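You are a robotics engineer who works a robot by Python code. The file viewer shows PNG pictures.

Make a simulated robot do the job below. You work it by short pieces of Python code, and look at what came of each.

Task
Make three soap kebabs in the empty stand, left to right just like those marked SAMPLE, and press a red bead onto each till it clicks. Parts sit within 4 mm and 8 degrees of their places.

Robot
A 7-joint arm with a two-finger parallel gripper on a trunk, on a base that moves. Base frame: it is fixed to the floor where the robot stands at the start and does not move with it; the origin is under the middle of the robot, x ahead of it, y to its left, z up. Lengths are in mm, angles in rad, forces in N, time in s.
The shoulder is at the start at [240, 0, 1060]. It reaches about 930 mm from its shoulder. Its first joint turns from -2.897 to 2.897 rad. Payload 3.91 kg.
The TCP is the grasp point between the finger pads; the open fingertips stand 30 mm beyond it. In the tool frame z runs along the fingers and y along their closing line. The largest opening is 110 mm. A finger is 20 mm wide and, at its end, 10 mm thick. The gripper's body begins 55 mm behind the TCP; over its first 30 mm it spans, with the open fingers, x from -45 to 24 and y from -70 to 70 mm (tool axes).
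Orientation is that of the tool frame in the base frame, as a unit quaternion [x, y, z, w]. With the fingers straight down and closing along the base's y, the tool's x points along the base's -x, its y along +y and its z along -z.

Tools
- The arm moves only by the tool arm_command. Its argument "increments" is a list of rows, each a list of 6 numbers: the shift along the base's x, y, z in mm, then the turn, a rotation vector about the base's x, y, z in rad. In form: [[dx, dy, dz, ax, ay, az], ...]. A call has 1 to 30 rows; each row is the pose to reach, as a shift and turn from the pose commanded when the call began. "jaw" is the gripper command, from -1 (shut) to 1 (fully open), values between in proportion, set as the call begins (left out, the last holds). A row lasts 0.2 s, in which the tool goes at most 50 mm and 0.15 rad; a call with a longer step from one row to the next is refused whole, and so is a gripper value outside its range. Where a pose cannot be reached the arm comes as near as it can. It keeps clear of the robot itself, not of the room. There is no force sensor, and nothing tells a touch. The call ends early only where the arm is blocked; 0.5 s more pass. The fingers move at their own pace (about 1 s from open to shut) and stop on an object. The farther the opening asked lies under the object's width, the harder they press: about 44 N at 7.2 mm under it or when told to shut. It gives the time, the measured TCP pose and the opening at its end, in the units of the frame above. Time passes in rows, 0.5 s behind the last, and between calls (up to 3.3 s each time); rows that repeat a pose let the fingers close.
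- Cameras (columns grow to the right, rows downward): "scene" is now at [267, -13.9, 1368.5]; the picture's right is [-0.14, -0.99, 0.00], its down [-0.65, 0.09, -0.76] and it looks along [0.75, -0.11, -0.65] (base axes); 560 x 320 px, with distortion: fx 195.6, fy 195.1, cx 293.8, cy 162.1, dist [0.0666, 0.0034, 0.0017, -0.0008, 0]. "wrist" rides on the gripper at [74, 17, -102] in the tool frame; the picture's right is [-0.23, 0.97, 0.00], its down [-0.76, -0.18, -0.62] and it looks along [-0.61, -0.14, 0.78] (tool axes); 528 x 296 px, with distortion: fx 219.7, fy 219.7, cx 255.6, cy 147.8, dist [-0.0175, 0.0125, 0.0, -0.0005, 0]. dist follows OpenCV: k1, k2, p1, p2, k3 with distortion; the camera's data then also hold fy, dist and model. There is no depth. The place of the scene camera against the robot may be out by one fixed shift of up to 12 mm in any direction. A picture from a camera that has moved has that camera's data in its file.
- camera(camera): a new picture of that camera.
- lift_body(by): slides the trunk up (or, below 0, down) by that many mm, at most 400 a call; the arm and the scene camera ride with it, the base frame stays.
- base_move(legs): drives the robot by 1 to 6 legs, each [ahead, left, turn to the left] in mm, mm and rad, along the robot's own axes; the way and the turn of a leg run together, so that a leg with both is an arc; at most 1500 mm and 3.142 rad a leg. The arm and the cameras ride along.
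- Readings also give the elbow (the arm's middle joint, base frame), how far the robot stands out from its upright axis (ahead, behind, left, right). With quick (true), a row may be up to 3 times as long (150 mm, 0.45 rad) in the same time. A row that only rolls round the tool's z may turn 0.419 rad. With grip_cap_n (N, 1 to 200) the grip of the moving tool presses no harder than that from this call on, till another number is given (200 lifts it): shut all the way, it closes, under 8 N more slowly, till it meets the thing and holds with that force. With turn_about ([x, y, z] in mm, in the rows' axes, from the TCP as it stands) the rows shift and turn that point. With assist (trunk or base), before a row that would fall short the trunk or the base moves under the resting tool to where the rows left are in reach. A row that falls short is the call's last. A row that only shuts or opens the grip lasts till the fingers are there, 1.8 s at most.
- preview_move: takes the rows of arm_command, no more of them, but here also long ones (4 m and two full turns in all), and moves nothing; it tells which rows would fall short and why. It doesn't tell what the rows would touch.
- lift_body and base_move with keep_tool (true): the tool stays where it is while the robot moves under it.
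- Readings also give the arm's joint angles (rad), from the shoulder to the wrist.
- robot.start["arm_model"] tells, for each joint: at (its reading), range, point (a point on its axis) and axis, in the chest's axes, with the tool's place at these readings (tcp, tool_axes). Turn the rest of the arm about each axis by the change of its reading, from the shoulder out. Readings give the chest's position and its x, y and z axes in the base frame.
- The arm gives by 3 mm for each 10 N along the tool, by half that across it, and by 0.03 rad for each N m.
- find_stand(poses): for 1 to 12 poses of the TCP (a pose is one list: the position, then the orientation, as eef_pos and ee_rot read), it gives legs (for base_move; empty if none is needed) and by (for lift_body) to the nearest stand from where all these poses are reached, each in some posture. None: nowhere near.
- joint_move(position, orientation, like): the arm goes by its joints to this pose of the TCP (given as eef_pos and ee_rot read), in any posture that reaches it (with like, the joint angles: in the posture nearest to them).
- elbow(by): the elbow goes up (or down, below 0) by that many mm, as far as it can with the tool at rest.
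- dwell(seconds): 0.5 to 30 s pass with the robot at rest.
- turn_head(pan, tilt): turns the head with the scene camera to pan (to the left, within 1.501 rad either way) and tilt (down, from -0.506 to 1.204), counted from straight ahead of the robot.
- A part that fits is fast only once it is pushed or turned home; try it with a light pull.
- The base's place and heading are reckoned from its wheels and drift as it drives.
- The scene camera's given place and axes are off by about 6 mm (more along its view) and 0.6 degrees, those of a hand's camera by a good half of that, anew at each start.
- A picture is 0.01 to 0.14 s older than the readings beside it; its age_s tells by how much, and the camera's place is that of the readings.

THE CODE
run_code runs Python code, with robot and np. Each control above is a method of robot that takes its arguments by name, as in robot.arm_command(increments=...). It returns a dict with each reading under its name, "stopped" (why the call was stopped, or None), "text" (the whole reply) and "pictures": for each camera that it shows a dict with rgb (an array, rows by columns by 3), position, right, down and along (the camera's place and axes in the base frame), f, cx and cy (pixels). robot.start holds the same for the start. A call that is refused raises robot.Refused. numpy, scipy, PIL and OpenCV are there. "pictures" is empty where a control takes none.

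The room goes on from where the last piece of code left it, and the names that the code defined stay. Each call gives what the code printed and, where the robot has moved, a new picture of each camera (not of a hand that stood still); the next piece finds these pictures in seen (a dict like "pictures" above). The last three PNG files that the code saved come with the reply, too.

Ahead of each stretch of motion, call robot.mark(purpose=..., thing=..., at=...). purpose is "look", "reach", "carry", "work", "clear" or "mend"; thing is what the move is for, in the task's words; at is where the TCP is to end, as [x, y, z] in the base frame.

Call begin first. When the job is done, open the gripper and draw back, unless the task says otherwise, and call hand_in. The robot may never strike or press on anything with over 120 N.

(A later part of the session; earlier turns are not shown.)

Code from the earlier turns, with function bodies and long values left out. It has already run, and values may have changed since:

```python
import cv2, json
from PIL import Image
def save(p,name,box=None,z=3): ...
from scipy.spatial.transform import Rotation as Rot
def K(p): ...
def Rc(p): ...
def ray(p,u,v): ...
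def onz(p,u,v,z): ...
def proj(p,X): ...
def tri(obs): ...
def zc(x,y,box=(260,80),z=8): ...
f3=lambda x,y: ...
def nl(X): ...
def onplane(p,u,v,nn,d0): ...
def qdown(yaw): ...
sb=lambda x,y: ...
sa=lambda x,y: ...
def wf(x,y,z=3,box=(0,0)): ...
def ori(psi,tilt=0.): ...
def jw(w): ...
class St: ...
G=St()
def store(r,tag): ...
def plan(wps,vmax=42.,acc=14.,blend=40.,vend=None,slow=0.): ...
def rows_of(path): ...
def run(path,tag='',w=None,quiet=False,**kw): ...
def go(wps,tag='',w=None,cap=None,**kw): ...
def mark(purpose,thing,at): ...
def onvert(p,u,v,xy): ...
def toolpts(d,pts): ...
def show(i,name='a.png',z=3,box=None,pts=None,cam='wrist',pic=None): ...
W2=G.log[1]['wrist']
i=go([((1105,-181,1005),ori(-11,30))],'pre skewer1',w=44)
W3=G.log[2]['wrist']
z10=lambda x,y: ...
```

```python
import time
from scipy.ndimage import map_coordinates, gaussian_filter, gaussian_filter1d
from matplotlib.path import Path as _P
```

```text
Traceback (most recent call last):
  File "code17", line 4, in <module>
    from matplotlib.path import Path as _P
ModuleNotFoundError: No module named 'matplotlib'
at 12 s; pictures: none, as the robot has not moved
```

```python
import time
from scipy.ndimage import map_coordinates, gaussian_filter, gaussian_filter1d
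RC0=Rot.concatenate([d['R'].inv()*Rot.from_matrix(Rc(d['wrist'])) for d in G.log]).mean()
P={}; PRI={}   # values, priors (mean,sigma)
def setp(k,v,sig=None):
    P[k]=float(v)
    if sig is not None: PRI[k]=(float(v),sig)
for k,v in zip('xyz',(73.5,17.7,-102)): setp('he.'+k,v,3.)
for k in 'abc': setp('he.'+k,0,0.5)
setp('he.f',219.7,0.3); setp('he.cx',255.6,0.3); setp('he.cy',147.8,0.3)
for k,v in {'cube.R':20,'cube.h':22,'disc.R':19,'disc.h':10,'hex.R':20,'hex.h':16,'star.R':26,'star.r':12,'star.h':12,'tri.R':28,'tri.h':12,'hole.r':4,
            'sk.r':3,'sk.L':96,'sk.tip':5,'sk.cr':9,'sk.ch':14,'sk.low':28,'sk.ltip':4,'bead.R':11,'bead.h':16,'bead.d':7,'tray.z':860,'sock.R':8,'sock.r':3.5}.items(): setp(k,v,10.)
def rv(a): return cv2.Rodrigues(np.radians(np.array(a,float)))[0]
def toolpose(i):
    d=G.log[i]
    if 'Rm' not in d:
        d['Rm']=Rot.concatenate([d['R'],Rot.from_matrix(Rc(d['wrist']))*RC0.inv()]).mean().as_matrix()
        for k in 'xyz': setp(f'v{i}.{k}',0,0.3)
        for k in 'abc': setp(f'v{i}.{k}',0,0.08)
    return d['p']+[P[f'v{i}.{k}'] for k in 'xyz'], rv([P[f'v{i}.{k}'] for k in 'abc'])@d['Rm']
RC0m=RC0.as_matrix()
def camtool(): return np.array([P['he.'+k] for k in 'xyz']), RC0m@rv([P['he.'+k] for k in 'abc'])
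def campose(i):
    p,R=toolpose(i); c,M=camtool(); return p+R@c,R@M
def prj(X,c,M):
    Y=(X-c)@M; z=np.maximum(Y[:,2],1e-3); x=Y[:,0]/z;y=Y[:,1]/z; r2=x*x+y*y; k=1-0.0175*r2+0.0125*r2*r2; p2=-0.0005
    return np.c_[P['he.f']*(x*k+p2*(r2+2*x*x))+P['he.cx'],P['he.f']*(y*k+2*p2*x*y)+P['he.cy']]
def cam(i):
    c,M=campose(i); w_=dict(G.log[i]['wrist']); w_.update(position=c,right=M[:,0],down=M[:,1],along=M[:,2],f=P['he.f'],fy=P['he.f'],cx=P['he.cx'],cy=P['he.cy']); return w_
NS={'cube':4,'hex':6,'tri':3,'star':5}
def poly(o):
    k=o.kind
    if k=='box':
        a,b=P[o.name+'.w']/2,P[o.name+'.l']/2; return np.array([[a,b],[-a,b],[-a,-b],[a,-b]])
    if k=='star':
        t=np.arange(10)*np.pi/5; rr=np.where(np.arange(10)%2==0,P['star.R'],P['star.r'])
    else: t=np.arange(NS[k])*2*np.pi/NS[k]; rr=P[k+'.R']
    return np.c_[rr*np.cos(t),rr*np.sin(t)]
def circ(r_,z,m):
    t=(np.arange(m)+.5)*2*np.pi/m; return np.c_[r_*np.cos(t),r_*np.sin(t),np.full(m,z)],np.c_[-np.sin(t),np.cos(t),np.zeros(m)]
def sil(r_,z0,z1,m,C):
    rho=np.hypot(C[0],C[1]); f=np.arctan2(C[1],C[0]); a=np.arccos(min(1,r_/rho)); z=z0+(z1-z0)*(np.arange(m)+1)/(m+1)
    X=np.vstack([np.c_[np.full(m,r_*np.cos(f+s_*a)),np.full(m,r_*np.sin(f+s_*a)),z] for s_ in(1,-1)]); return X,np.tile([0,0,1.],(2*m,1))
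def cap(r_,c_,z0,m,C,span=1.25):
    sc=np.array([r_,r_,c_]); q=(C-[0,0,z0])/sc; D=np.linalg.norm(q); e=q/D; e1=np.array([0,0,1.])-e*e[2]; e1/=np.linalg.norm(e1); e2=np.cross(e,e1)
    t=np.linspace(-span,span,m)[:,None]; k=np.sqrt(1-1/D**2)
    return (e/D+k*(np.cos(t)*e1+np.sin(t)*e2))*sc+[0,0,z0],(-np.sin(t)*e1+np.cos(t)*e2)*sc
def inpoly(V,q,shr=0.):
    x,y=q[:,0],q[:,1]; ins=np.zeros(len(q),bool)
    for a,b in zip(V,np.roll(V,-1,0)):
        ins^=((a[1]>y)!=(b[1]>y))&(x<(b[0]-a[0])*(y-a[1])/(b[1]-a[1]+1e-12)+a[0])
    return ins
OB={}
class Obj:
    def __init__(s,name,kind,pos,yaw=0.,views=(0,9999),frame='world',zf=None,xyf=None,tilt=False,base=None,hole=True):
        s.name,s.kind,s.views,s.frame,s.zf,s.xyf,s.base,s.hole=name,kind,list(views),frame,zf,xyf,base,hole; s.tilt=tilt
        for k,v in zip('xyz',pos): setp(f'{name}.{k}',v,30.)
        setp(name+'.yaw',yaw,60.); setp(name+'.ta',0,2.);setp(name+'.tb',0,2.); OB[name]=s; s.skip=set()
    def keys(s):
        k=[]
        if s.xyf is None: k+=[s.name+'.x',s.name+'.y']
        else: k+=[s.xyf+'.x',s.xyf+'.y']
        k+=[s.name+'.z'] if s.zf is None else list(s.zf)
        if s.kind in NS or s.kind=='box': k.append(s.name+'.yaw')
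        if s.tilt: k+=[s.name+'.ta',s.name+'.tb']
        if s.kind=='box': k+=[s.name+'.'+a for a in 'wlh']
        else: k+=[a for a in P if a.startswith(s.kind+'.')]
        if s.kind in NS or s.kind=='disc': k.append('hole.r')
        return list(dict.fromkeys(k))
    def pose(s):
        a=s.xyf or s.name; z=P[s.name+'.z'] if s.zf is None else sum(P[k] for k in s.zf)
        R=rv([0,0,P[s.name+'.yaw']])
        if s.tilt: R=rv([P[s.name+'.ta'],P[s.name+'.tb'],0])@R
        if s.base is not None: R=s.base@R
        return np.array([P[a+'.x'],P[a+'.y'],z]),R
    def wpose(s,i):
        p,R=s.pose()
        if s.frame=='tool':
            tp,tR=toolpose(i); return tp+tR@p,tR@R
        return p,R
    def height(s): return P[s.name+'.h'] if s.kind=='box' else P[s.kind+'.h']
    def edges(s,C):
        k=s.kind;E=[]
        if k in NS or k=='box':
            V=poly(s);h=s.height(); m={'cube':6,'hex':4,'tri':9,'star':3,'box':24}[k]; u=((np.arange(m)+1)/(m+1))[:,None]
            for a,b in zip(V,np.roll(V,-1,0)):
                q=a+(b-a)*u; T=np.tile(np.r_[(b-a)/np.linalg.norm(b-a),0],(m,1))
                E.append((np.c_[q,np.full(m,h)],T))
                if k!='box': E.append((np.c_[q,np.zeros(m)],T))
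                E.append((np.c_[np.tile(a,(3,1)),h*np.array([.3,.5,.7])],np.tile([0,0,1.],(3,1))))
        elif k=='disc':
            R_,h=P['disc.R'],P['disc.h'];E+=[circ(R_,h,28),circ(R_,0,28),sil(R_,0,h,2,C)]
        elif k=='bead':
            R_,h=P['bead.R'],P['bead.h'];E+=[circ(R_,0,24),sil(R_,0,h,4,C),cap(R_,P['bead.d'],h,11,C)]
        elif k=='sk':  # origin: top of collar
            r_=P['sk.r'];L=P['sk.L'];ch=P['sk.ch'];cr=P['sk.cr'];lo=-ch-P['sk.low']
            E+=[sil(r_,2,L-P['sk.tip'],22,C),cap(r_,P['sk.tip'],L-P['sk.tip'],7,C),circ(cr,0,20),circ(cr,-ch,20),sil(cr,-ch,0,4,C)]
            if s.frame=='tool': E+=[sil(r_,lo+P['sk.ltip'],-ch,8,C),cap(r_,-P['sk.ltip'],lo+P['sk.ltip'],7,C)]
        elif k=='sock': E+=[circ(P['sock.R'],0,24)]
        if (k in NS or k=='disc') and s.hole: E.append(circ(P['hole.r'],s.height(),12))
        return np.vstack([e[0] for e in E]),np.vstack([e[1] for e in E])
    def inside(s,q,g=-0.15):
        k=s.kind;rr=np.hypot(q[:,0],q[:,1]);z=q[:,2]
        if k in NS or k=='box':
            m=(z>-g)&(z<s.height()+g); V=poly(s); V=V*(1+g/np.linalg.norm(V,axis=1).min()*1.5); m&=rr<np.linalg.norm(V,axis=1).max(); m[m]=inpoly(V,q[m]); return m
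        if k=='disc': return (z>-g)&(z<P['disc.h']+g)&(rr<P['disc.R']+g)
        if k=='bead': return (z>-g)&((np.maximum(z-P['bead.h'],0)/(P['bead.d']+g))**2+(rr/(P['bead.R']+g))**2<1)
        if k=='sk': return ((rr<P['sk.r']+g)&(z<P['sk.L']-P['sk.tip']*.8+g)&(z>-P['sk.ch']-P['sk.low']+4))|((rr<P['sk.cr']+g)&(z<g)&(z>-P['sk.ch']-g))
        return np.zeros(len(q),bool)
    def on(s,i): return s.views[0]<=i<=s.views[1]
def gripmask(i):
    m=np.zeros((296,528),np.uint8)
    cv2.fillPoly(m,[np.array([[0,295],[20,295],[55,262],[90,203],[414,158],[460,218],[470,235],[512,295]],np.int32)],1)
    return m
def infinger(q,w):
    ay=np.abs(q[:,1])-w/2; z=q[:,2]
    return (z<31.5)&(z>-60)&(ay>-0.3)&(ay<np.where(z>0,12.5,20))&(np.abs(q[:,0])<np.where(z>0,12,14))
def visible(X,i,o):
    c,M=campose(i); d=c-X; D=np.linalg.norm(d,axis=1); d/=D[:,None]
    st=np.r_[np.arange(.8,12,.8),np.arange(12,140,2.)]; Q=(X[:,None]+d[:,None]*st[None,:,None]).reshape(-1,3); ok=np.ones(len(X),bool)
    ctr=X.mean(0); dd=(c-ctr)/np.linalg.norm(c-ctr); rad=np.linalg.norm(X-ctr,axis=1).max()
    for b in OB.values():
        if not b.on(i) or b.kind=='sock': continue
        p,R=b.wpose(i); v=p-ctr; rb={'box':200,'sk':110}.get(b.kind,40)
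        if np.linalg.norm(v-dd*np.clip(v@dd,0,140))>rad+rb: continue
        ok&=~b.inside((Q-p)@R,-0.15 if (b is o or b.kind=='box') else 0.6).reshape(len(X),-1).any(1)
    tp,tR=toolpose(i); st=np.arange(40,190,2.); Q=(c-d[:,None]*np.minimum(st[None,:,None],D[:,None,None]-.5)).reshape(-1,3)
    ok&=~infinger((Q-tp)@tR,G.log[i]['w']).reshape(len(X),-1).any(1)
    return ok
def model(o,i):
    c,M=campose(i);p,R=o.wpose(i); X,T=o.edges((c-p)@R); return X@R.T+p,T@R.T,c,M
def fimg(i):
    d=G.log[i]
    if 'F' not in d:
        d['F']=[gaussian_filter(d['wrist']['rgb'][:,:,k].astype(float),0.5) for k in range(3)]; d['M']=cv2.dilate(gripmask(i),np.ones((5,5),np.uint8))
    return d['F'],d['M']
def measure(o,i,rng=2.5,thr=5.):
    X,T,c,M=model(o,i); Y=(X-c)@M
    uv=prj(X,c,M); F,Mk=fimg(i)
    ok=(Y[:,2]>40)&(uv[:,0]>3)&(uv[:,0]<524)&(uv[:,1]>3)&(uv[:,1]<292)&(np.hypot(Y[:,0],Y[:,1])<1.6*Y[:,2])
    if ok.sum()<4: return None
    ok[ok]=Mk[uv[ok,1].round().astype(int),uv[ok,0].round().astype(int)]==0
    if ok.sum()<4: return None
    ok[ok]=visible(X[ok],i,o); idx=np.where(ok)[0]
    if len(idx)<4: return None
    t=prj(X[idx]+T[idx]*.05,c,M)-uv[idx]; t/=np.linalg.norm(t,axis=1)[:,None]+1e-9; nn=np.c_[-t[:,1],t[:,0]]; u0=uv[idx]
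    s_=np.arange(-rng-1,rng+1.01,.25); pr=0
    for a in (-.6,0,.6):
        q=u0[:,None]+nn[:,None]*s_[None,:,None]+t[:,None]*a
        pr=pr+np.stack([map_coordinates(f,[q[...,1],q[...,0]],order=1,mode='nearest') for f in F],-1)/3
    g=gaussian_filter1d(pr,1.6,axis=1,order=1,mode='nearest')*4
    Yl=g@np.array([.3,.59,.11]); g=np.sqrt(Yl**2*1.5+0.5*((g-Yl[...,None])**2).sum(-1))
    pk=(g[:,1:-1]>=g[:,:-2])&(g[:,1:-1]>g[:,2:])&(np.abs(s_[1:-1])<=rng)
    sc=np.where(pk,np.sqrt(g[:,1:-1])*np.exp(-.5*(s_[1:-1]/(rng*.6))**2),0); j=sc.argmax(1)+1; a=np.arange(len(idx))
    g0,g1,g2=g[a,j-1],g[a,j],g[a,j+1]; off=s_[j]+.25*np.clip(.5*(g0-g2)/(g0-2*g1+g2-1e-9),-1,1); good=(sc.max(1)>0)&(g1>thr)
    if good.sum()<4: return None
    return dict(o=o,i=i,idx=idx[good],m=(u0+nn*off[:,None])[good],n=nn[good],w=np.minimum(1,g1[good]/20),nvis=len(idx),score=float((np.minimum(g1,40)*np.exp(-.5*(off/1.)**2))[good].sum()/len(idx)))
def resid(b):
    X,T,c,M=model(b['o'],b['i']); return ((prj(X[b['idx']],c,M)-b['m'])*b['n']).sum(1)
EXTRA=[]  # (fn, keys)
def fit(names,views,free,rngs=(3,2.5,2,1.5),sig=.45,verbose=True,inner=2):
    for rng in rngs:
        B=[b for nme in names for i in views if OB[nme].on(i) and i not in OB[nme].skip for b in [measure(OB[nme],i,rng)] if b]
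        for b in B:
            ks=b['o'].keys()+[k for k in P if k.startswith('he.')]
            if b['o'].frame=='world': ks+=[f"v{b['i']}.{k}" for k in 'xyzabc']
            b['k']=[k for k in ks if free(k)]
        keys=list(dict.fromkeys(k for b in B for k in b['k'])); ix={k:j for j,k in enumerate(keys)}
        if not keys: print('nothing measured'); return {}
        for it in range(inner):
            H=np.zeros((len(keys),)*2);g=np.zeros(len(keys))
            def acc(fn,ks,wf_):
                r0=fn();J=np.zeros((len(r0),len(ks)))
                for j,k in enumerate(ks):
                    P[k]+=.01;J[:,j]=(fn()-r0)/.01;P[k]-=.01
                w_=wf_(r0); I=[ix[k] for k in ks]; H[np.ix_(I,I)]+=J.T@(J*w_[:,None]); g[I]+=J.T@(w_*r0); return r0
            for b in B:
                if b['k']: b['r']=acc(lambda:resid(b),b['k'],lambda r0:b['w']/(1+(r0/(rng*.3))**2)/sig**2/2)
            for fn,ks in EXTRA:
                ks=[k for k in ks if k in ix]
                if ks: acc(fn,ks,lambda r0:np.ones(len(r0)))
            for k,j in ix.items():
                m,s_=PRI[k];H[j,j]+=1/s_**2;g[j]+=(P[k]-m)/s_**2
            dx=-np.linalg.solve(H,g)
            for k,j in ix.items(): P[k]+=dx[j]
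    sd=dict(zip(keys,np.sqrt(np.diag(np.linalg.inv(H))))); G.B=B; G.sd=sd
    if verbose:
        rr=np.concatenate([resid(b) for b in B]); print('blocks',len(B),'pts',len(rr),'med|r|',np.median(np.abs(rr)).round(3),'rms',rr.std().round(3))
    return sd
def rep(*pre):
    print('; '.join(f"{k}={P[k]:.2f}±{G.sd[k]:.2f}" for k in G.sd if k.startswith(pre)))
def overlay(i,name='a.png',z=3,box=None,names=None):
    im=show(i,None,z,box); b=box or (0,0,528,296)
    for o in OB.values():
        if not o.on(i) or (names and o.name not in names): continue
        X,T,c,M=model(o,i); Y=(X-c)@M; ok=(Y[:,2]>40)&(np.hypot(Y[:,0],Y[:,1])<1.6*Y[:,2])
        if not ok.any(): continue
        X=X[ok]; X=X[visible(X,i,o)]
        for u,v in prj(X,c,M): cv2.circle(im,(int(round((527-u-b[0]+.5)*z-.5)),int(round((295-v-b[1]+.5)*z-.5))),1 if z<6 else 2,(0,255,255),-1)
    Image.fromarray(im).save(name)
def yawsearch(o,views,step=3.):
    per=360/NS[o.kind]; best=[]
    for a in np.arange(0,per,step):
        P[o.name+'.yaw']=a; best.append((sum(b['score']*b['nvis']**.5 for i in views for b in [measure(o,i,2.)] if b),a))
    setp(o.name+'.yaw',max(best)[1],60.); return max(best)
# tray pieces
sb3=f3
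init={'blue cube':('cube',1,(583,680)),'purple cube':('cube',1,(780,657)),'orange cube':('cube',1,(982,585)),'red cube':('cube',1,(1270,533)),
'blue star':('star',1,(898,662)),'yellow star':('star',1,(1320,640)),'orange star':('star',0,(695,568)),'pink star':('star',0,(289,681)),
'yellow hex':('hex',1,(1226,712)),'pink hex':('hex',0,(350,547)),'green tri':('tri',1,(1067,790)),'pink tri':('tri',0,(843,535)),
'yellow disc':('disc',1,(932,526)),'orange disc':('disc',1,(1488,757)),'white disc':('disc',1,(791,872))}
t0=time.time()
for nme,(k,i,q) in init.items():
    X=onz(cam(i),*wf(*q),P['tray.z']+P[k+'.h']); o=Obj(nme,k,X,zf=['tray.z'])
for nme,(k,i,q) in init.items():
    if k in NS: print(nme,yawsearch(OB[nme],[i]))
print(time.time()-t0)
overlay(0,'a.png');overlay(1,'b.png')
```

```text
blue cube (209.2667165611287, np.float64(84.0))
purple cube (180.47532164443896, np.float64(48.0))
orange cube (220.71799549043237, np.float64(30.0))
red cube (149.11617846794607, np.float64(60.0))
blue star (237.41982799769792, np.float64(6.0))
yellow star (251.1494095074358, np.float64(54.0))
orange star (275.475640627594, np.float64(33.0))
pink star (220.45273987230487, np.float64(21.0))
yellow hex (211.88776620626516, np.float64(57.0))
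pink hex (108.94735151524885, np.float64(42.0))
green tri (182.48008955704628, np.float64(63.0))
pink tri (209.57348890863827, np.float64(78.0))
1.724647045135498
at 12 s; pictures: a.png, b.png
```

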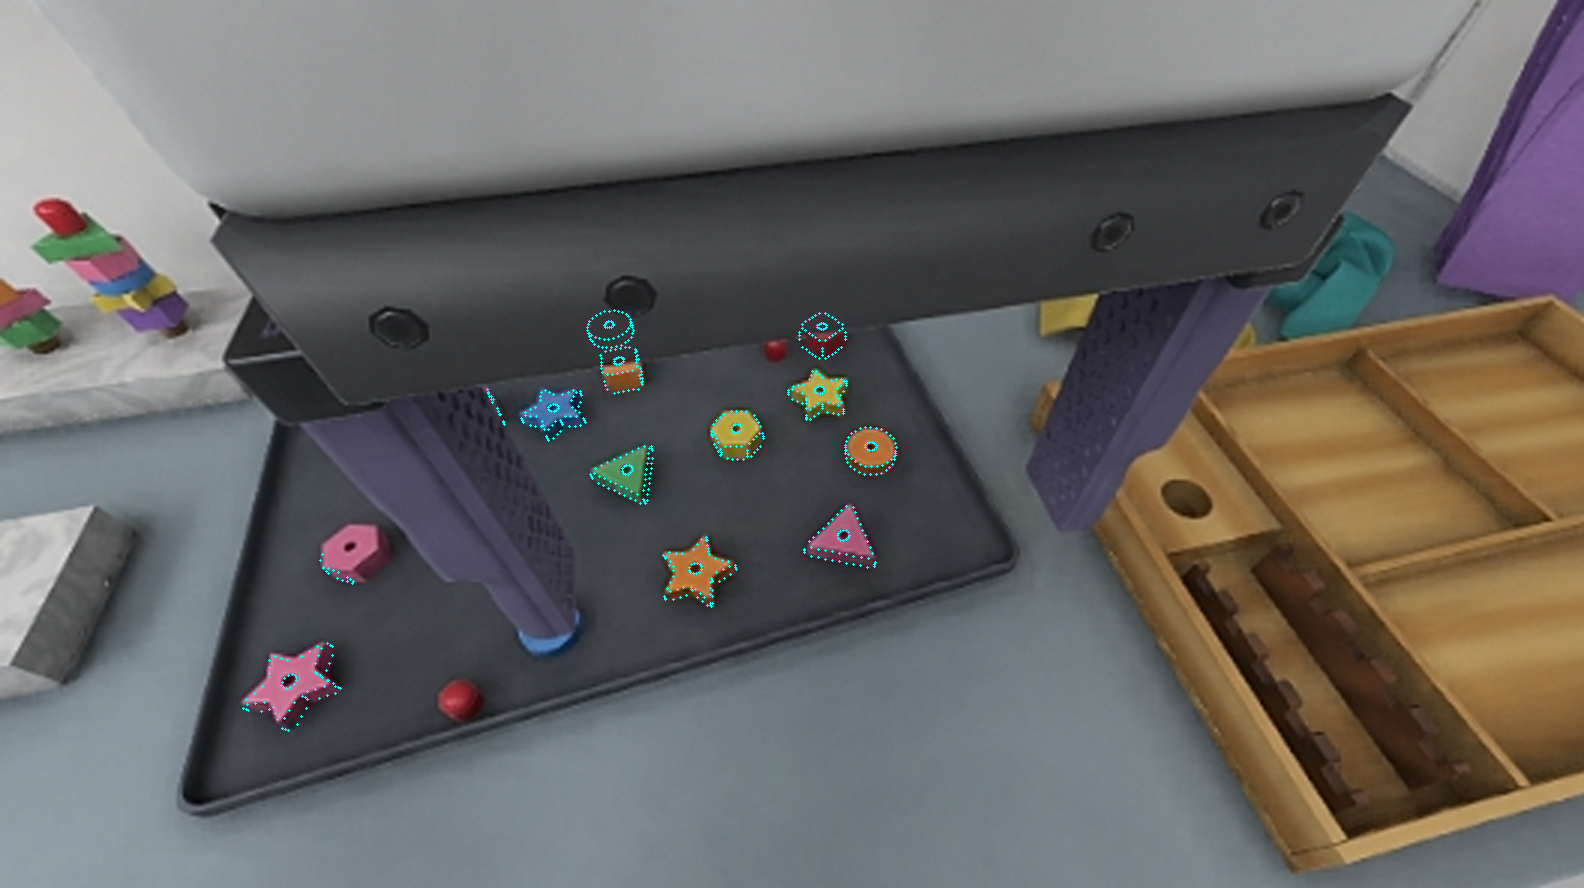

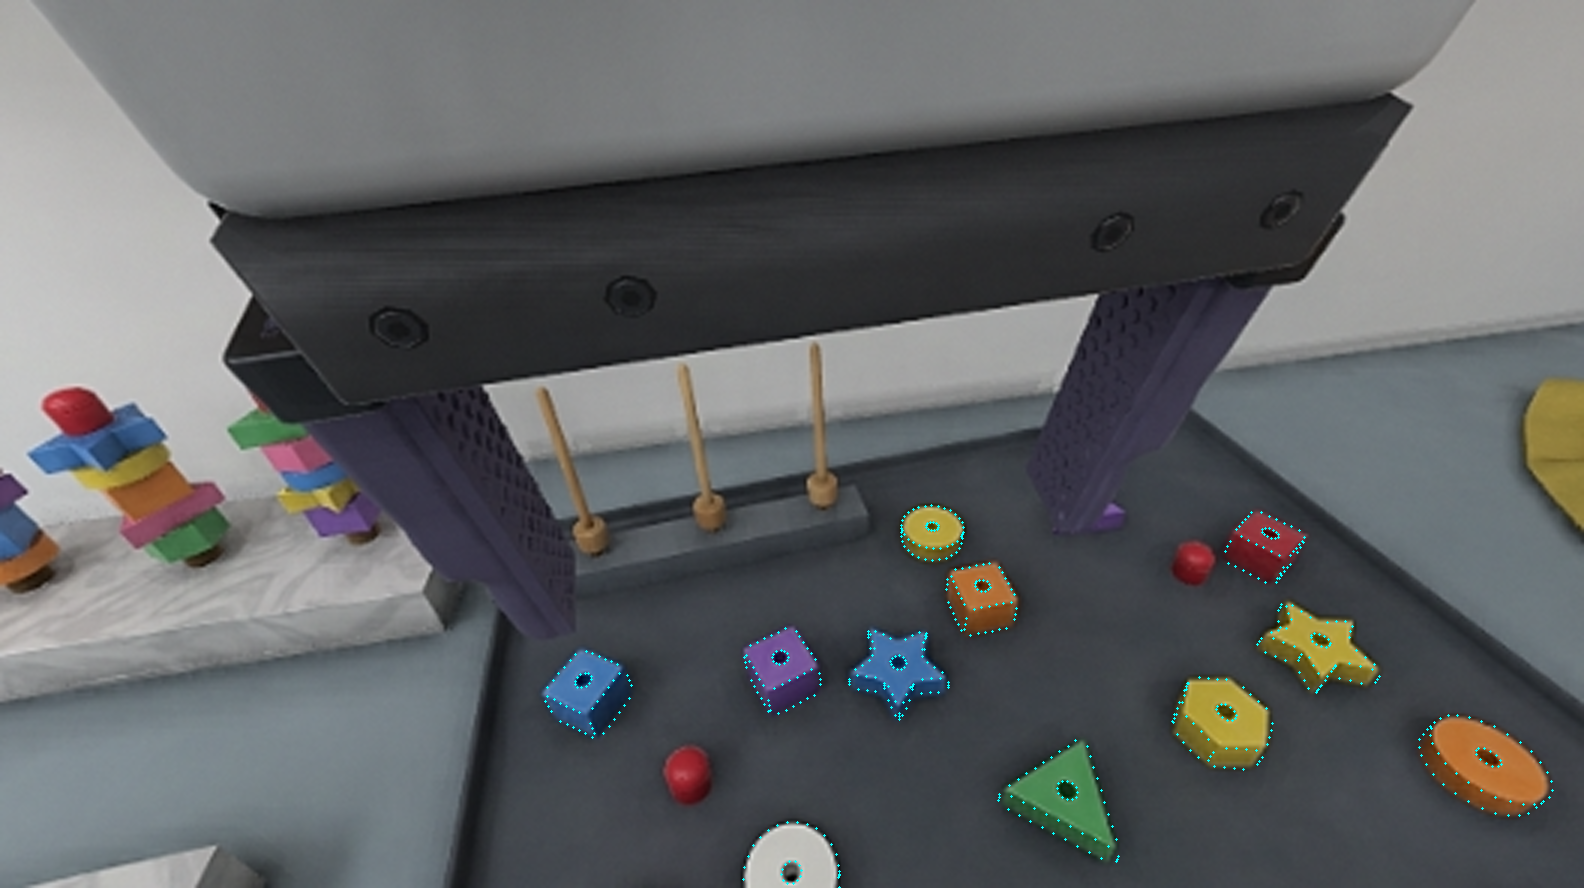

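```python
setp('sk0.z',904,10)
for k,xy in enumerate([(1153,-192),(1138.5,-260.5),(1124,-328.5)]): Obj(f'sk{k+1}','sk',(*xy,904),zf=['sk0.z'],tilt=True)
for nme,i,q in [('beadA',1,(688,774)),('beadB',1,(1193,563)),('beadC',0,(461,700))]:
    Obj(nme,'bead',onz(cam(i),*wf(*q),871),zf=['tray.z'])
X,e=tri([(cam(2),*wf(437,700)),(cam(1),*wf(363,533))]);print(X,e)
X2,e=tri([(cam(2),*wf(172,742)),(cam(1),*wf(203,555))]);print(X2,e)
print(tri([(cam(2),*wf(538,815)),(cam(1),*wf(423,587))]),tri([(cam(2),*wf(243,496)),(cam(1),*wf(228,431))]))
t0=time.time()
fit(list(OB),[0,1,2],lambda k:True)
print(time.time()-t0)
rep('he.','cube','disc','hex','star','tri','hole','sk','bead','tray'); rep('v')
overlay(2,'a.png')
```

```text
[1210.03  -72.35  906.72] [1.2, 1.2]
[1230.82    8.17  909.88] [1.0, 1.0]
(array([1161.22, -100.22,  892.29]), [0.1, 0.1]) (array([1188.38,  -57.1 ,  998.8 ]), [0.7, 0.7])
blocks 33 pts 1824 med|r| 0.119 rms 0.315
5.180333852767944
tray.z=864.41±3.12; cube.R=19.73±0.17; cube.h=21.26±0.44; hole.r=3.45±0.07; he.x=76.39±2.10; he.y=18.21±2.71; he.z=-106.06±2.30; he.a=-0.14±0.19; he.b=-0.32±0.12; he.c=-0.19±0.15; he.f=219.67±0.29; he.cx=255.48±0.29; he.cy=147.74±0.29; star.R=24.76±0.20; star.r=13.47±0.19; star.h=12.76±0.32; hex.R=18.94±0.17; hex.h=17.06±0.45; tri.R=25.84±0.21; tri.h=13.03±0.48; disc.R=18.01±0.10; disc.h=11.32±0.25; sk1.x=1151.34±2.64; sk1.y=-193.88±2.79; sk0.z=905.12±2.99; sk1.ta=0.50±0.25; sk1.tb=0.42±0.57; sk.r=3.01±0.05; sk.L=95.99±0.73; sk.tip=4.83±1.56; sk.cr=9.00±0.09; sk.ch=12.12±0.27; sk.low=28.00±10.00; sk.ltip=4.00±10.00; sk2.x=1136.40±2.50; sk2.y=-262.86±2.88; sk2.ta=0.33±0.33; sk2.tb=0.01±0.57; sk3.x=1121.65±2.42; sk3.y=-331.56±2.98; sk3.ta=0.37±0.42; sk3.tb=0.08±0.38; beadA.x=1001.57±2.36; beadA.y=-203.45±2.75; bead.R=9.23±0.19; bead.h=15.35±1.70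; bead.d=4.93±3.67; beadB.x=984.95±2.46; beadB.y=-502.44±3.12; beadC.x=809.39±2.33; beadC.y=-205.00±2.81
v1.x=0.15±0.27; v1.y=0.02±0.26; v1.z=0.43±0.27; v1.a=-0.05±0.06; v1.b=-0.07±0.07; v1.c=-0.01±0.06; v0.x=-0.02±0.29; v0.y=0.02±0.29; v0.z=-0.13±0.29; v0.a=0.01±0.07; v0.b=0.05±0.07; v0.c=0.02±0.07; v2.x=-0.12±0.29; v2.y=-0.04±0.28; v2.z=-0.30±0.29; v2.a=0.04±0.07; v2.b=0.02±0.08; v2.c=0.00±0.07
at 12 s; pictures: a.png
```

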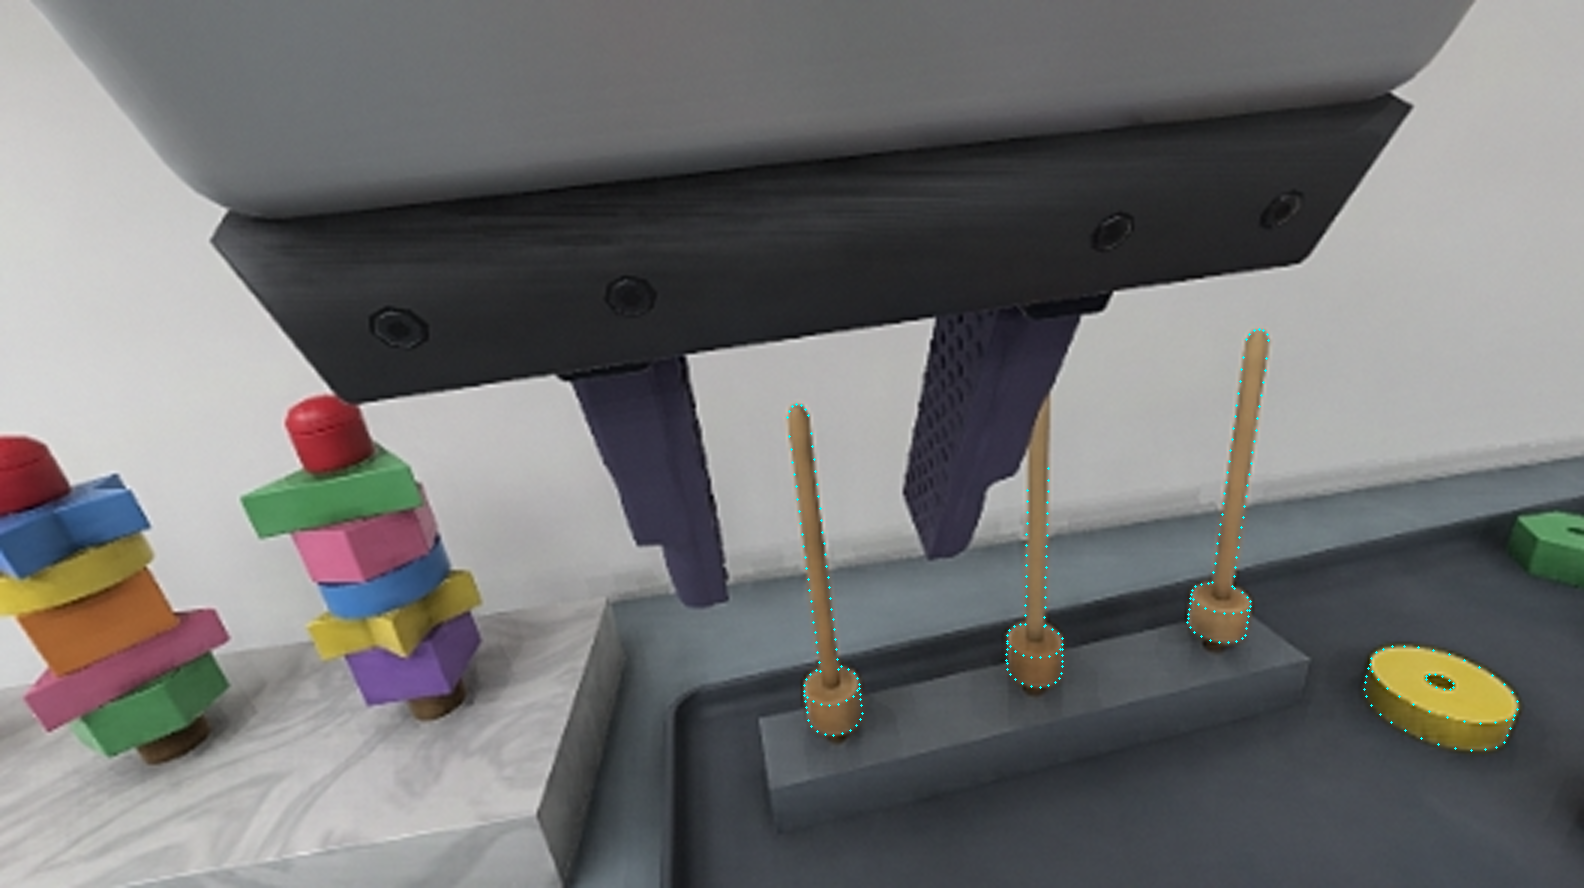

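```python
def fingercrops(i,z=16,sz=44):
    c,M=camtool(); w=G.log[i]['w']; out=[]
    for sg in (1,-1):
        pts=np.array([[10,sg*w/2,30],[-10,sg*w/2,30],[10,sg*(w/2+10),30]],float); uv=prj(pts,c,M); uv=np.c_[527-uv[:,0],295-uv[:,1]]
        m=uv.mean(0).round().astype(int); b=(m[0]-sz//2,m[1]-sz//2-4,m[0]+sz//2,m[1]+sz//2-4)
        im=show(i,None,z,b); im=np.clip(255*(im/255.)**0.6,0,255).astype(np.uint8)
        for u,v in uv: cv2.circle(im,(int((u-b[0]+.5)*z),int((v-b[1]+.5)*z)),3,(0,255,255),-1)
        out.append(im); print(i,sg,b,uv.round(2).tolist())
    return np.hstack(out)
Image.fromarray(fingercrops(1)).save('a.png');Image.fromarray(fingercrops(2)).save('b.png');Image.fromarray(fingercrops(0)).save('c.png')
```

```text
1 1 (np.int64(163), np.int64(177), np.int64(207), np.int64(221)) [[190.78, 210.75], [190.6, 184.0], [174.74, 214.09]]
1 -1 (np.int64(327), np.int64(144), np.int64(371), np.int64(188)) [[348.23, 177.7], [336.87, 155.85], [360.91, 175.02]]
2 1 (np.int64(213), np.int64(167), np.int64(257), np.int64(211)) [[241.52, 200.17], [237.47, 175.01], [226.46, 203.32]]
2 -1 (np.int64(284), np.int64(152), np.int64(328), np.int64(196)) [[304.59, 186.93], [296.08, 163.73], [318.14, 184.07]]
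0 1 (np.int64(163), np.int64(177), np.int64(207), np.int64(221)) [[190.78, 210.75], [190.6, 184.0], [174.74, 214.09]]
0 -1 (np.int64(327), np.int64(144), np.int64(371), np.int64(188)) [[348.23, 177.7], [336.87, 155.85], [360.91, 175.02]]
at 12 s; pictures: a.png, b.png, c.png
```

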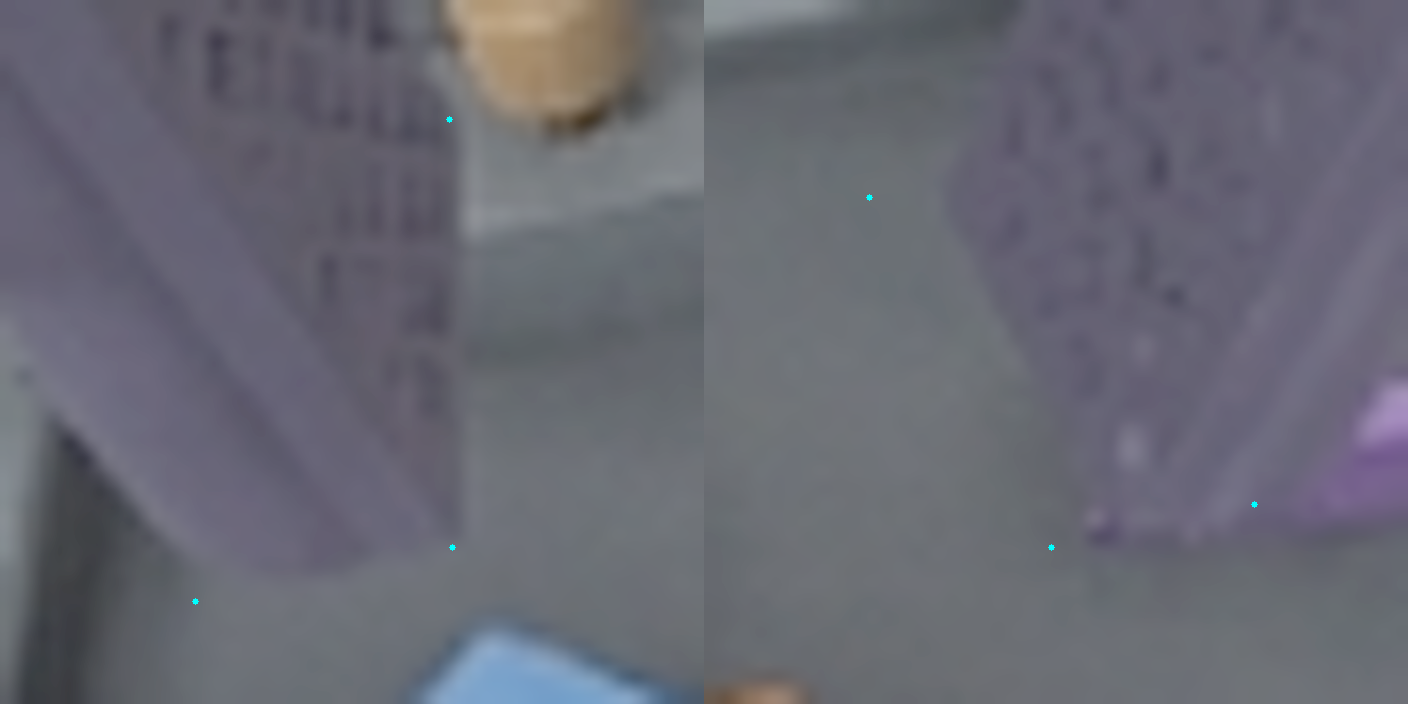

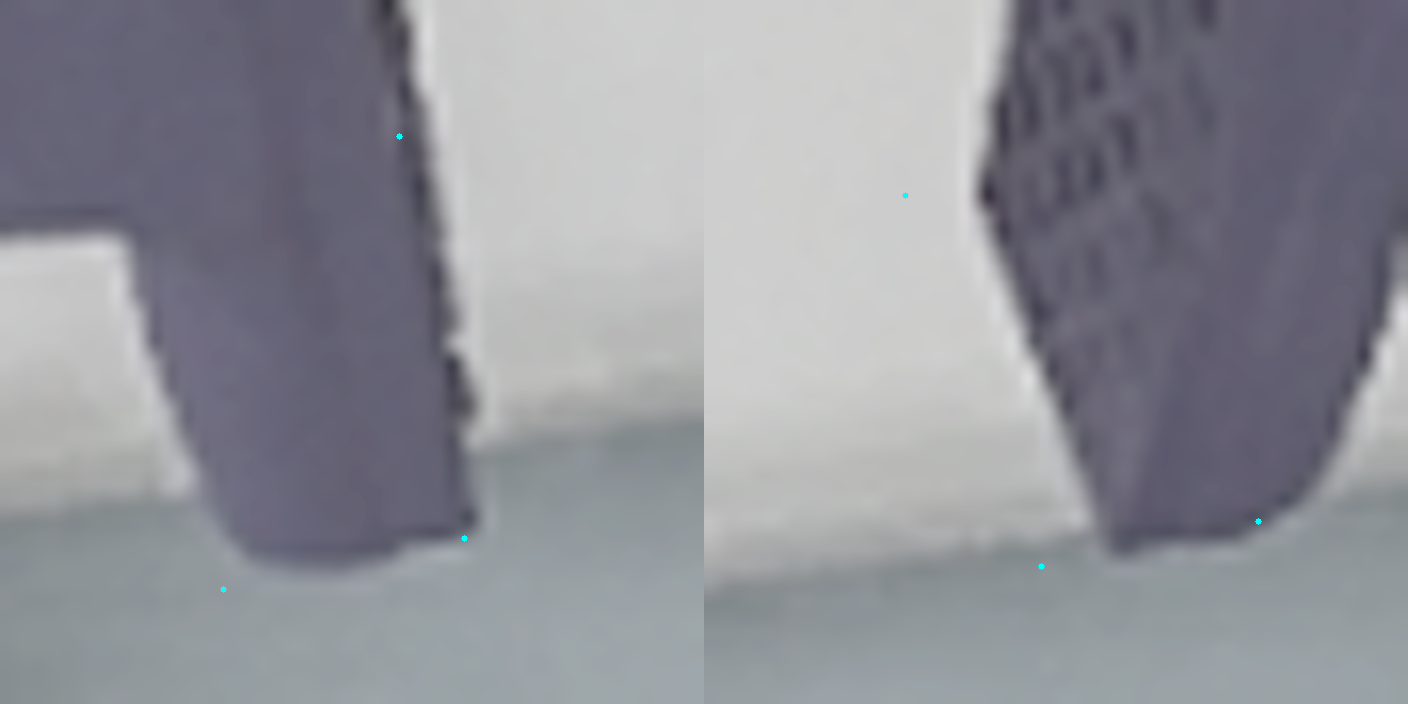

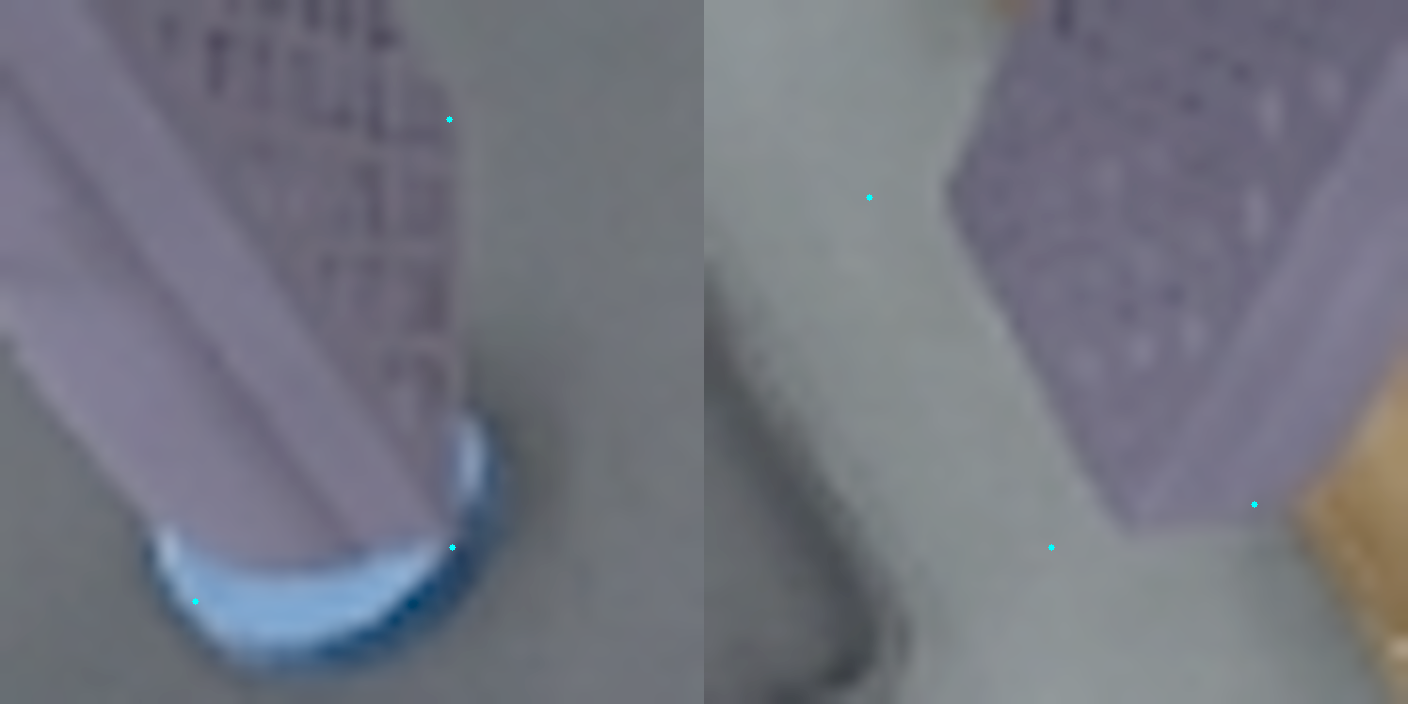

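```python
def fc(x,y,b): 
    x=x%704; return (527-(b[0]+x/16-.5),295-(b[1]+y/16-.5))
FOBS=[(110,1,1,fc(462,528,(163,177))),(110,1,-1,fc(462,105,(163,177))),(110,-1,1,fc(1127,535,(327,144))),(110,-1,-1,fc(942,190,(327,144))),
      (44.05,1,1,fc(480,527,(213,167))),(44.05,-1,1,fc(1113,556,(284,152))),(44.05,-1,-1,fc(977,192,(284,152)))]
setp('he.gap',1,2.);setp('he.fw',10,.3);setp('he.fz',30,.4)
def fres():
    c,M=camtool(); X=np.array([[sx*P['he.fw'],sy*(w/2+P['he.gap']),P['he.fz']] for w,sy,sx,_ in FOBS]); return ((prj(X,c,M)-np.array([o[3] for o in FOBS]))/.4).ravel()
EXTRA[:]=[(fres,[k for k in P if k.startswith('he.')])]
fit(list(OB),[0,1,2],lambda k:True,rngs=(2,1.5,1.5))
rep('he.','cube','disc','hex','star','tri','hole','sk','bead','tray'); print(fres()*.4)
```

```text
blocks 33 pts 1827 med|r| 0.121 rms 0.313
tray.z=865.38±1.16; cube.R=19.69±0.16; cube.h=21.14±0.44; hole.r=3.45±0.07; he.x=76.76±0.50; he.y=20.19±0.31; he.z=-105.08±0.94; he.a=-0.38±0.15; he.b=-0.23±0.09; he.c=-0.45±0.09; he.f=219.74±0.29; he.cx=255.48±0.29; he.cy=147.64±0.29; he.gap=1.24±0.27; he.fw=9.88±0.12; he.fz=29.94±0.39; star.R=24.71±0.19; star.r=13.44±0.19; star.h=12.77±0.32; hex.R=18.92±0.16; hex.h=16.95±0.43; tri.R=25.80±0.21; tri.h=12.82±0.46; disc.R=17.99±0.09; disc.h=11.26±0.25; sk1.x=1151.34±1.32; sk1.y=-191.87±0.49; sk0.z=905.94±1.09; sk1.ta=0.25±0.23; sk1.tb=0.23±0.58; sk.r=2.99±0.05; sk.L=95.42±0.62; sk.tip=4.75±1.56; sk.cr=8.97±0.09; sk.ch=12.05±0.27; sk.low=28.00±10.00; sk.ltip=4.00±10.00; sk2.x=1136.99±1.21; sk2.y=-260.69±0.66; sk2.ta=0.17±0.33; sk2.tb=-0.06±0.58; sk3.x=1122.71±1.14; sk3.y=-329.36±0.85; sk3.ta=0.25±0.41; sk3.tb=0.02±0.36; beadA.x=1001.98±1.04; beadA.y=-202.07±0.53; bead.R=9.19±0.19; bead.h=15.28±1.71; bead.d=5.03±3.58; beadB.x=987.12±1.10; beadB.y=-500.79±1.14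; beadC.x=809.75±0.95; beadC.y=-204.32±0.74
[-0.12 -0.36 -0.04 -0.36  0.15  0.02  0.07 -0.    0.02 -0.08 -0.09  0.35  0.07  0.46]
at 12 s; pictures: none, as the robot has not moved
```

```python
def err(): return G.log[-1]['p']-G.log[-1]['cp']
def skpt(nme,h):
    p,R=OB[nme].pose(); return p+R@np.array([0,0,h])
Rg=ori(-11,30); g=skpt('sk1',51)-Rg.apply([0,0,12])
mark("reach","left skewer",g)
i=go([(g-err(),Rg)],'at skewer1',vmax=25,acc=10)
fit(['sk1','sk2','sk3'],[1,2,i],lambda k:k.startswith(('sk1.','sk2.','sk3.',f'v{i}.')),rngs=(2.5,1.5))
tp,tR=toolpose(i); print('skewer in tool',(skpt('sk1',51)-tp)@tR)
overlay(i,'a.png')
```

```text
[3] at skewer1 t=13.0 p=[1146.1, -193.0, 967.7] err=[ 0.1 -1.4 -0.5] aerr=[0.14, -0.18, 0.23] w=44.1 q=[-0.82, 1.651, 1.426, 1.609, 1.899, 1.388, 2.229] elbow=[849.7, 128.3, 1091.6] trunk=[-575.0, 107.0]
blocks 9 pts 704 med|r| 0.151 rms 0.299
skewer in tool [ 0.3   1.64 12.06]
at 13 s; pictures: scene, wrist, a.png
```

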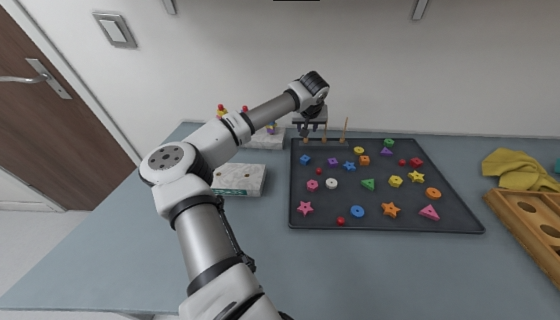

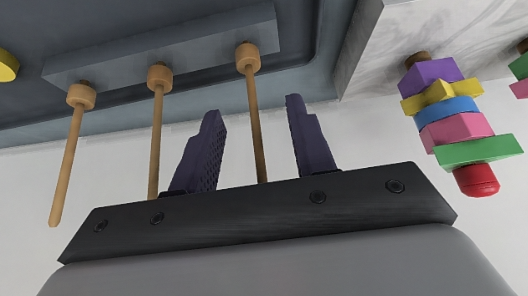

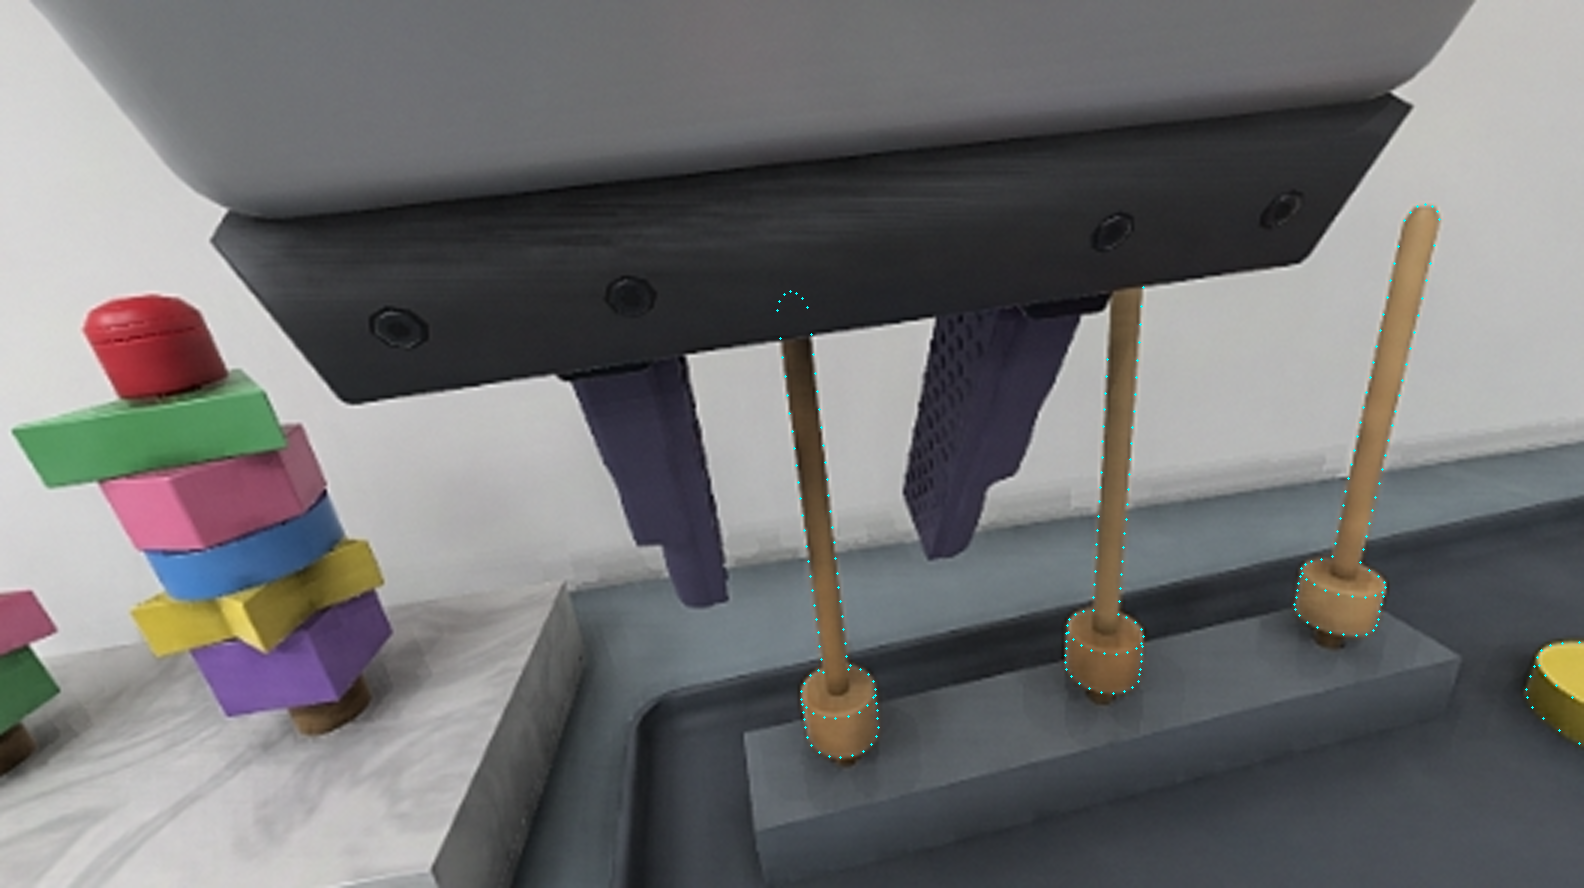

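```python
print(robot.camera(camera='wrist')['text'])
t=G.p+tR@np.array([0,1.6,0])
i=run([(t,G.R)],'grip skewer1',w=0,grip_cap_n=40)
fit(['sk1','sk2','sk3'],[i],lambda k:k.startswith(('sk1.',f'v{i}.')),rngs=(2.5,1.5)); rep('sk','v')
tp,tR=toolpose(i); print('skewer in tool',(skpt('sk1',51)-tp)@tR)
overlay(i,'a.png')
```

```text
taken
[4] grip skewer1 t=13.9 p=[1147.1, -190.8, 968.1] err=[ 0.8 -0.8 -0.1] aerr=[0.14, -0.18, 0.23] w=5.0 q=[-0.822, 1.651, 1.426, 1.609, 1.899, 1.384, 2.232] elbow=[848.6, 128.2, 1088.4] trunk=[-575.0, 107.0]
blocks 3 pts 208 med|r| 0.162 rms 0.302
sk1.x=1151.67±0.27; sk1.y=-191.87±0.18; sk1.ta=0.08±0.60; sk1.tb=0.03±1.24; v4.x=-0.88±0.17; v4.y=-0.41±0.16; v4.z=-0.38±0.18; v4.a=0.04±0.06; v4.b=0.00±0.06; v4.c=-0.10±0.06
skewer in tool [ 0.64  0.28 12.09]
at 14 s; pictures: scene, wrist, a.png
```

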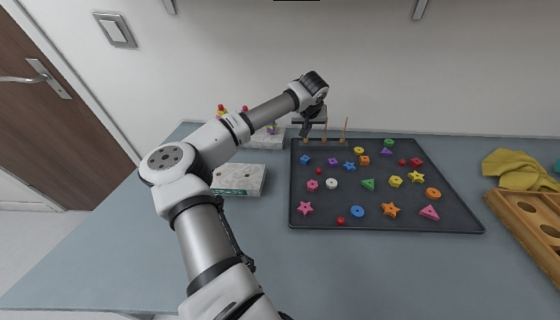

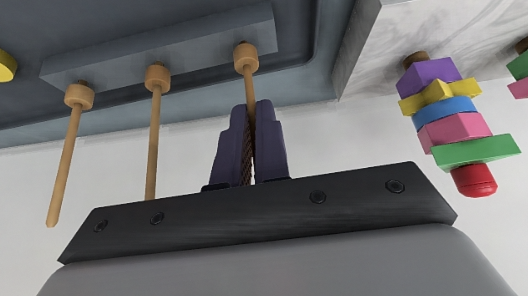

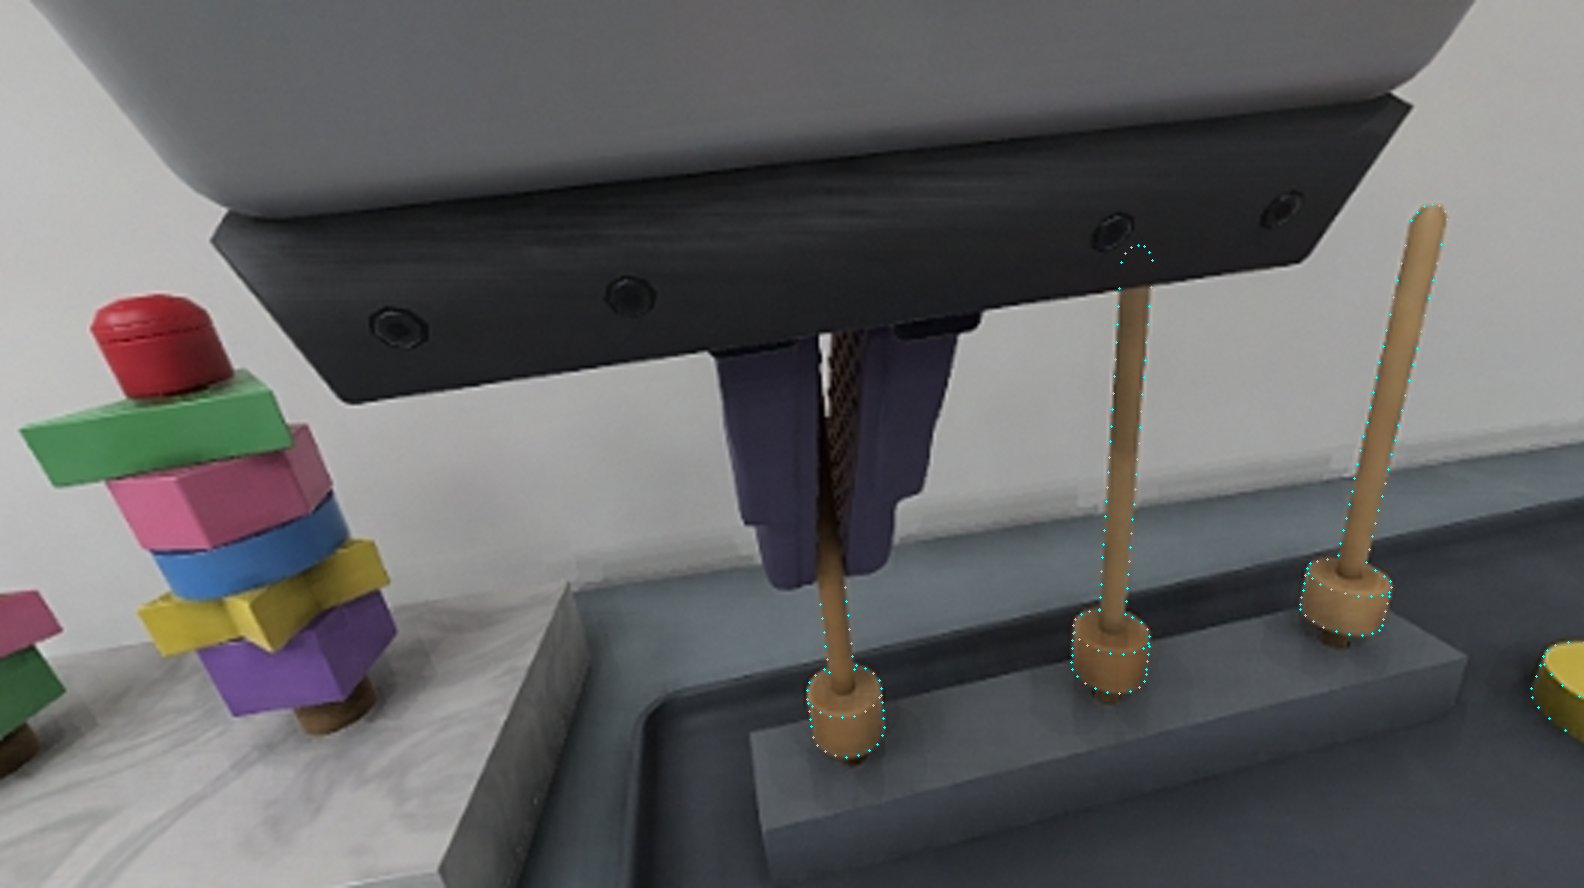

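```python
def tohand(nme,i,new=None):
    """copy a world object into the tool frame from view i on"""
    o=OB[nme]; p,R=o.wpose(i); tp,tR=toolpose(i); o.views[1]=i
    h=Obj(new or nme+'@h',o.kind,(p-tp)@tR,0.,views=(i+1,9999),frame='tool',tilt=True,base=tR.T@R)
    for k in 'xyz': PRI[f'{h.name}.{k}']=(P[f'{h.name}.{k}'],.5)
    for k in ('ta','tb'): PRI[f'{h.name}.{k}']=(0,.7)
    PRI[h.name+'.yaw']=(0,3.)
    return h
h=tohand('sk1',4)
mark("carry","left skewer",(1047,223,970))
i=go([(G.p+[0,0,62],None),((1085,10,1035),ori(-5,30))],'carry skewer1 a',blend=22)
show(i)
```

```text
[5] carry skewer1 a t=16.3 p=[1087.4, 9.5, 1034.3] err=[ 2.4 -0.5 -0.7] aerr=[-0.09, -0.15, -0.0] w=4.5 q=[-1.304, 1.658, 1.237, 1.854, 1.754, 1.484, 2.382] elbow=[739.2, 263.2, 1101.6] trunk=[-575.0, 107.0]
at 16 s; pictures: scene, wrist, a.png
```

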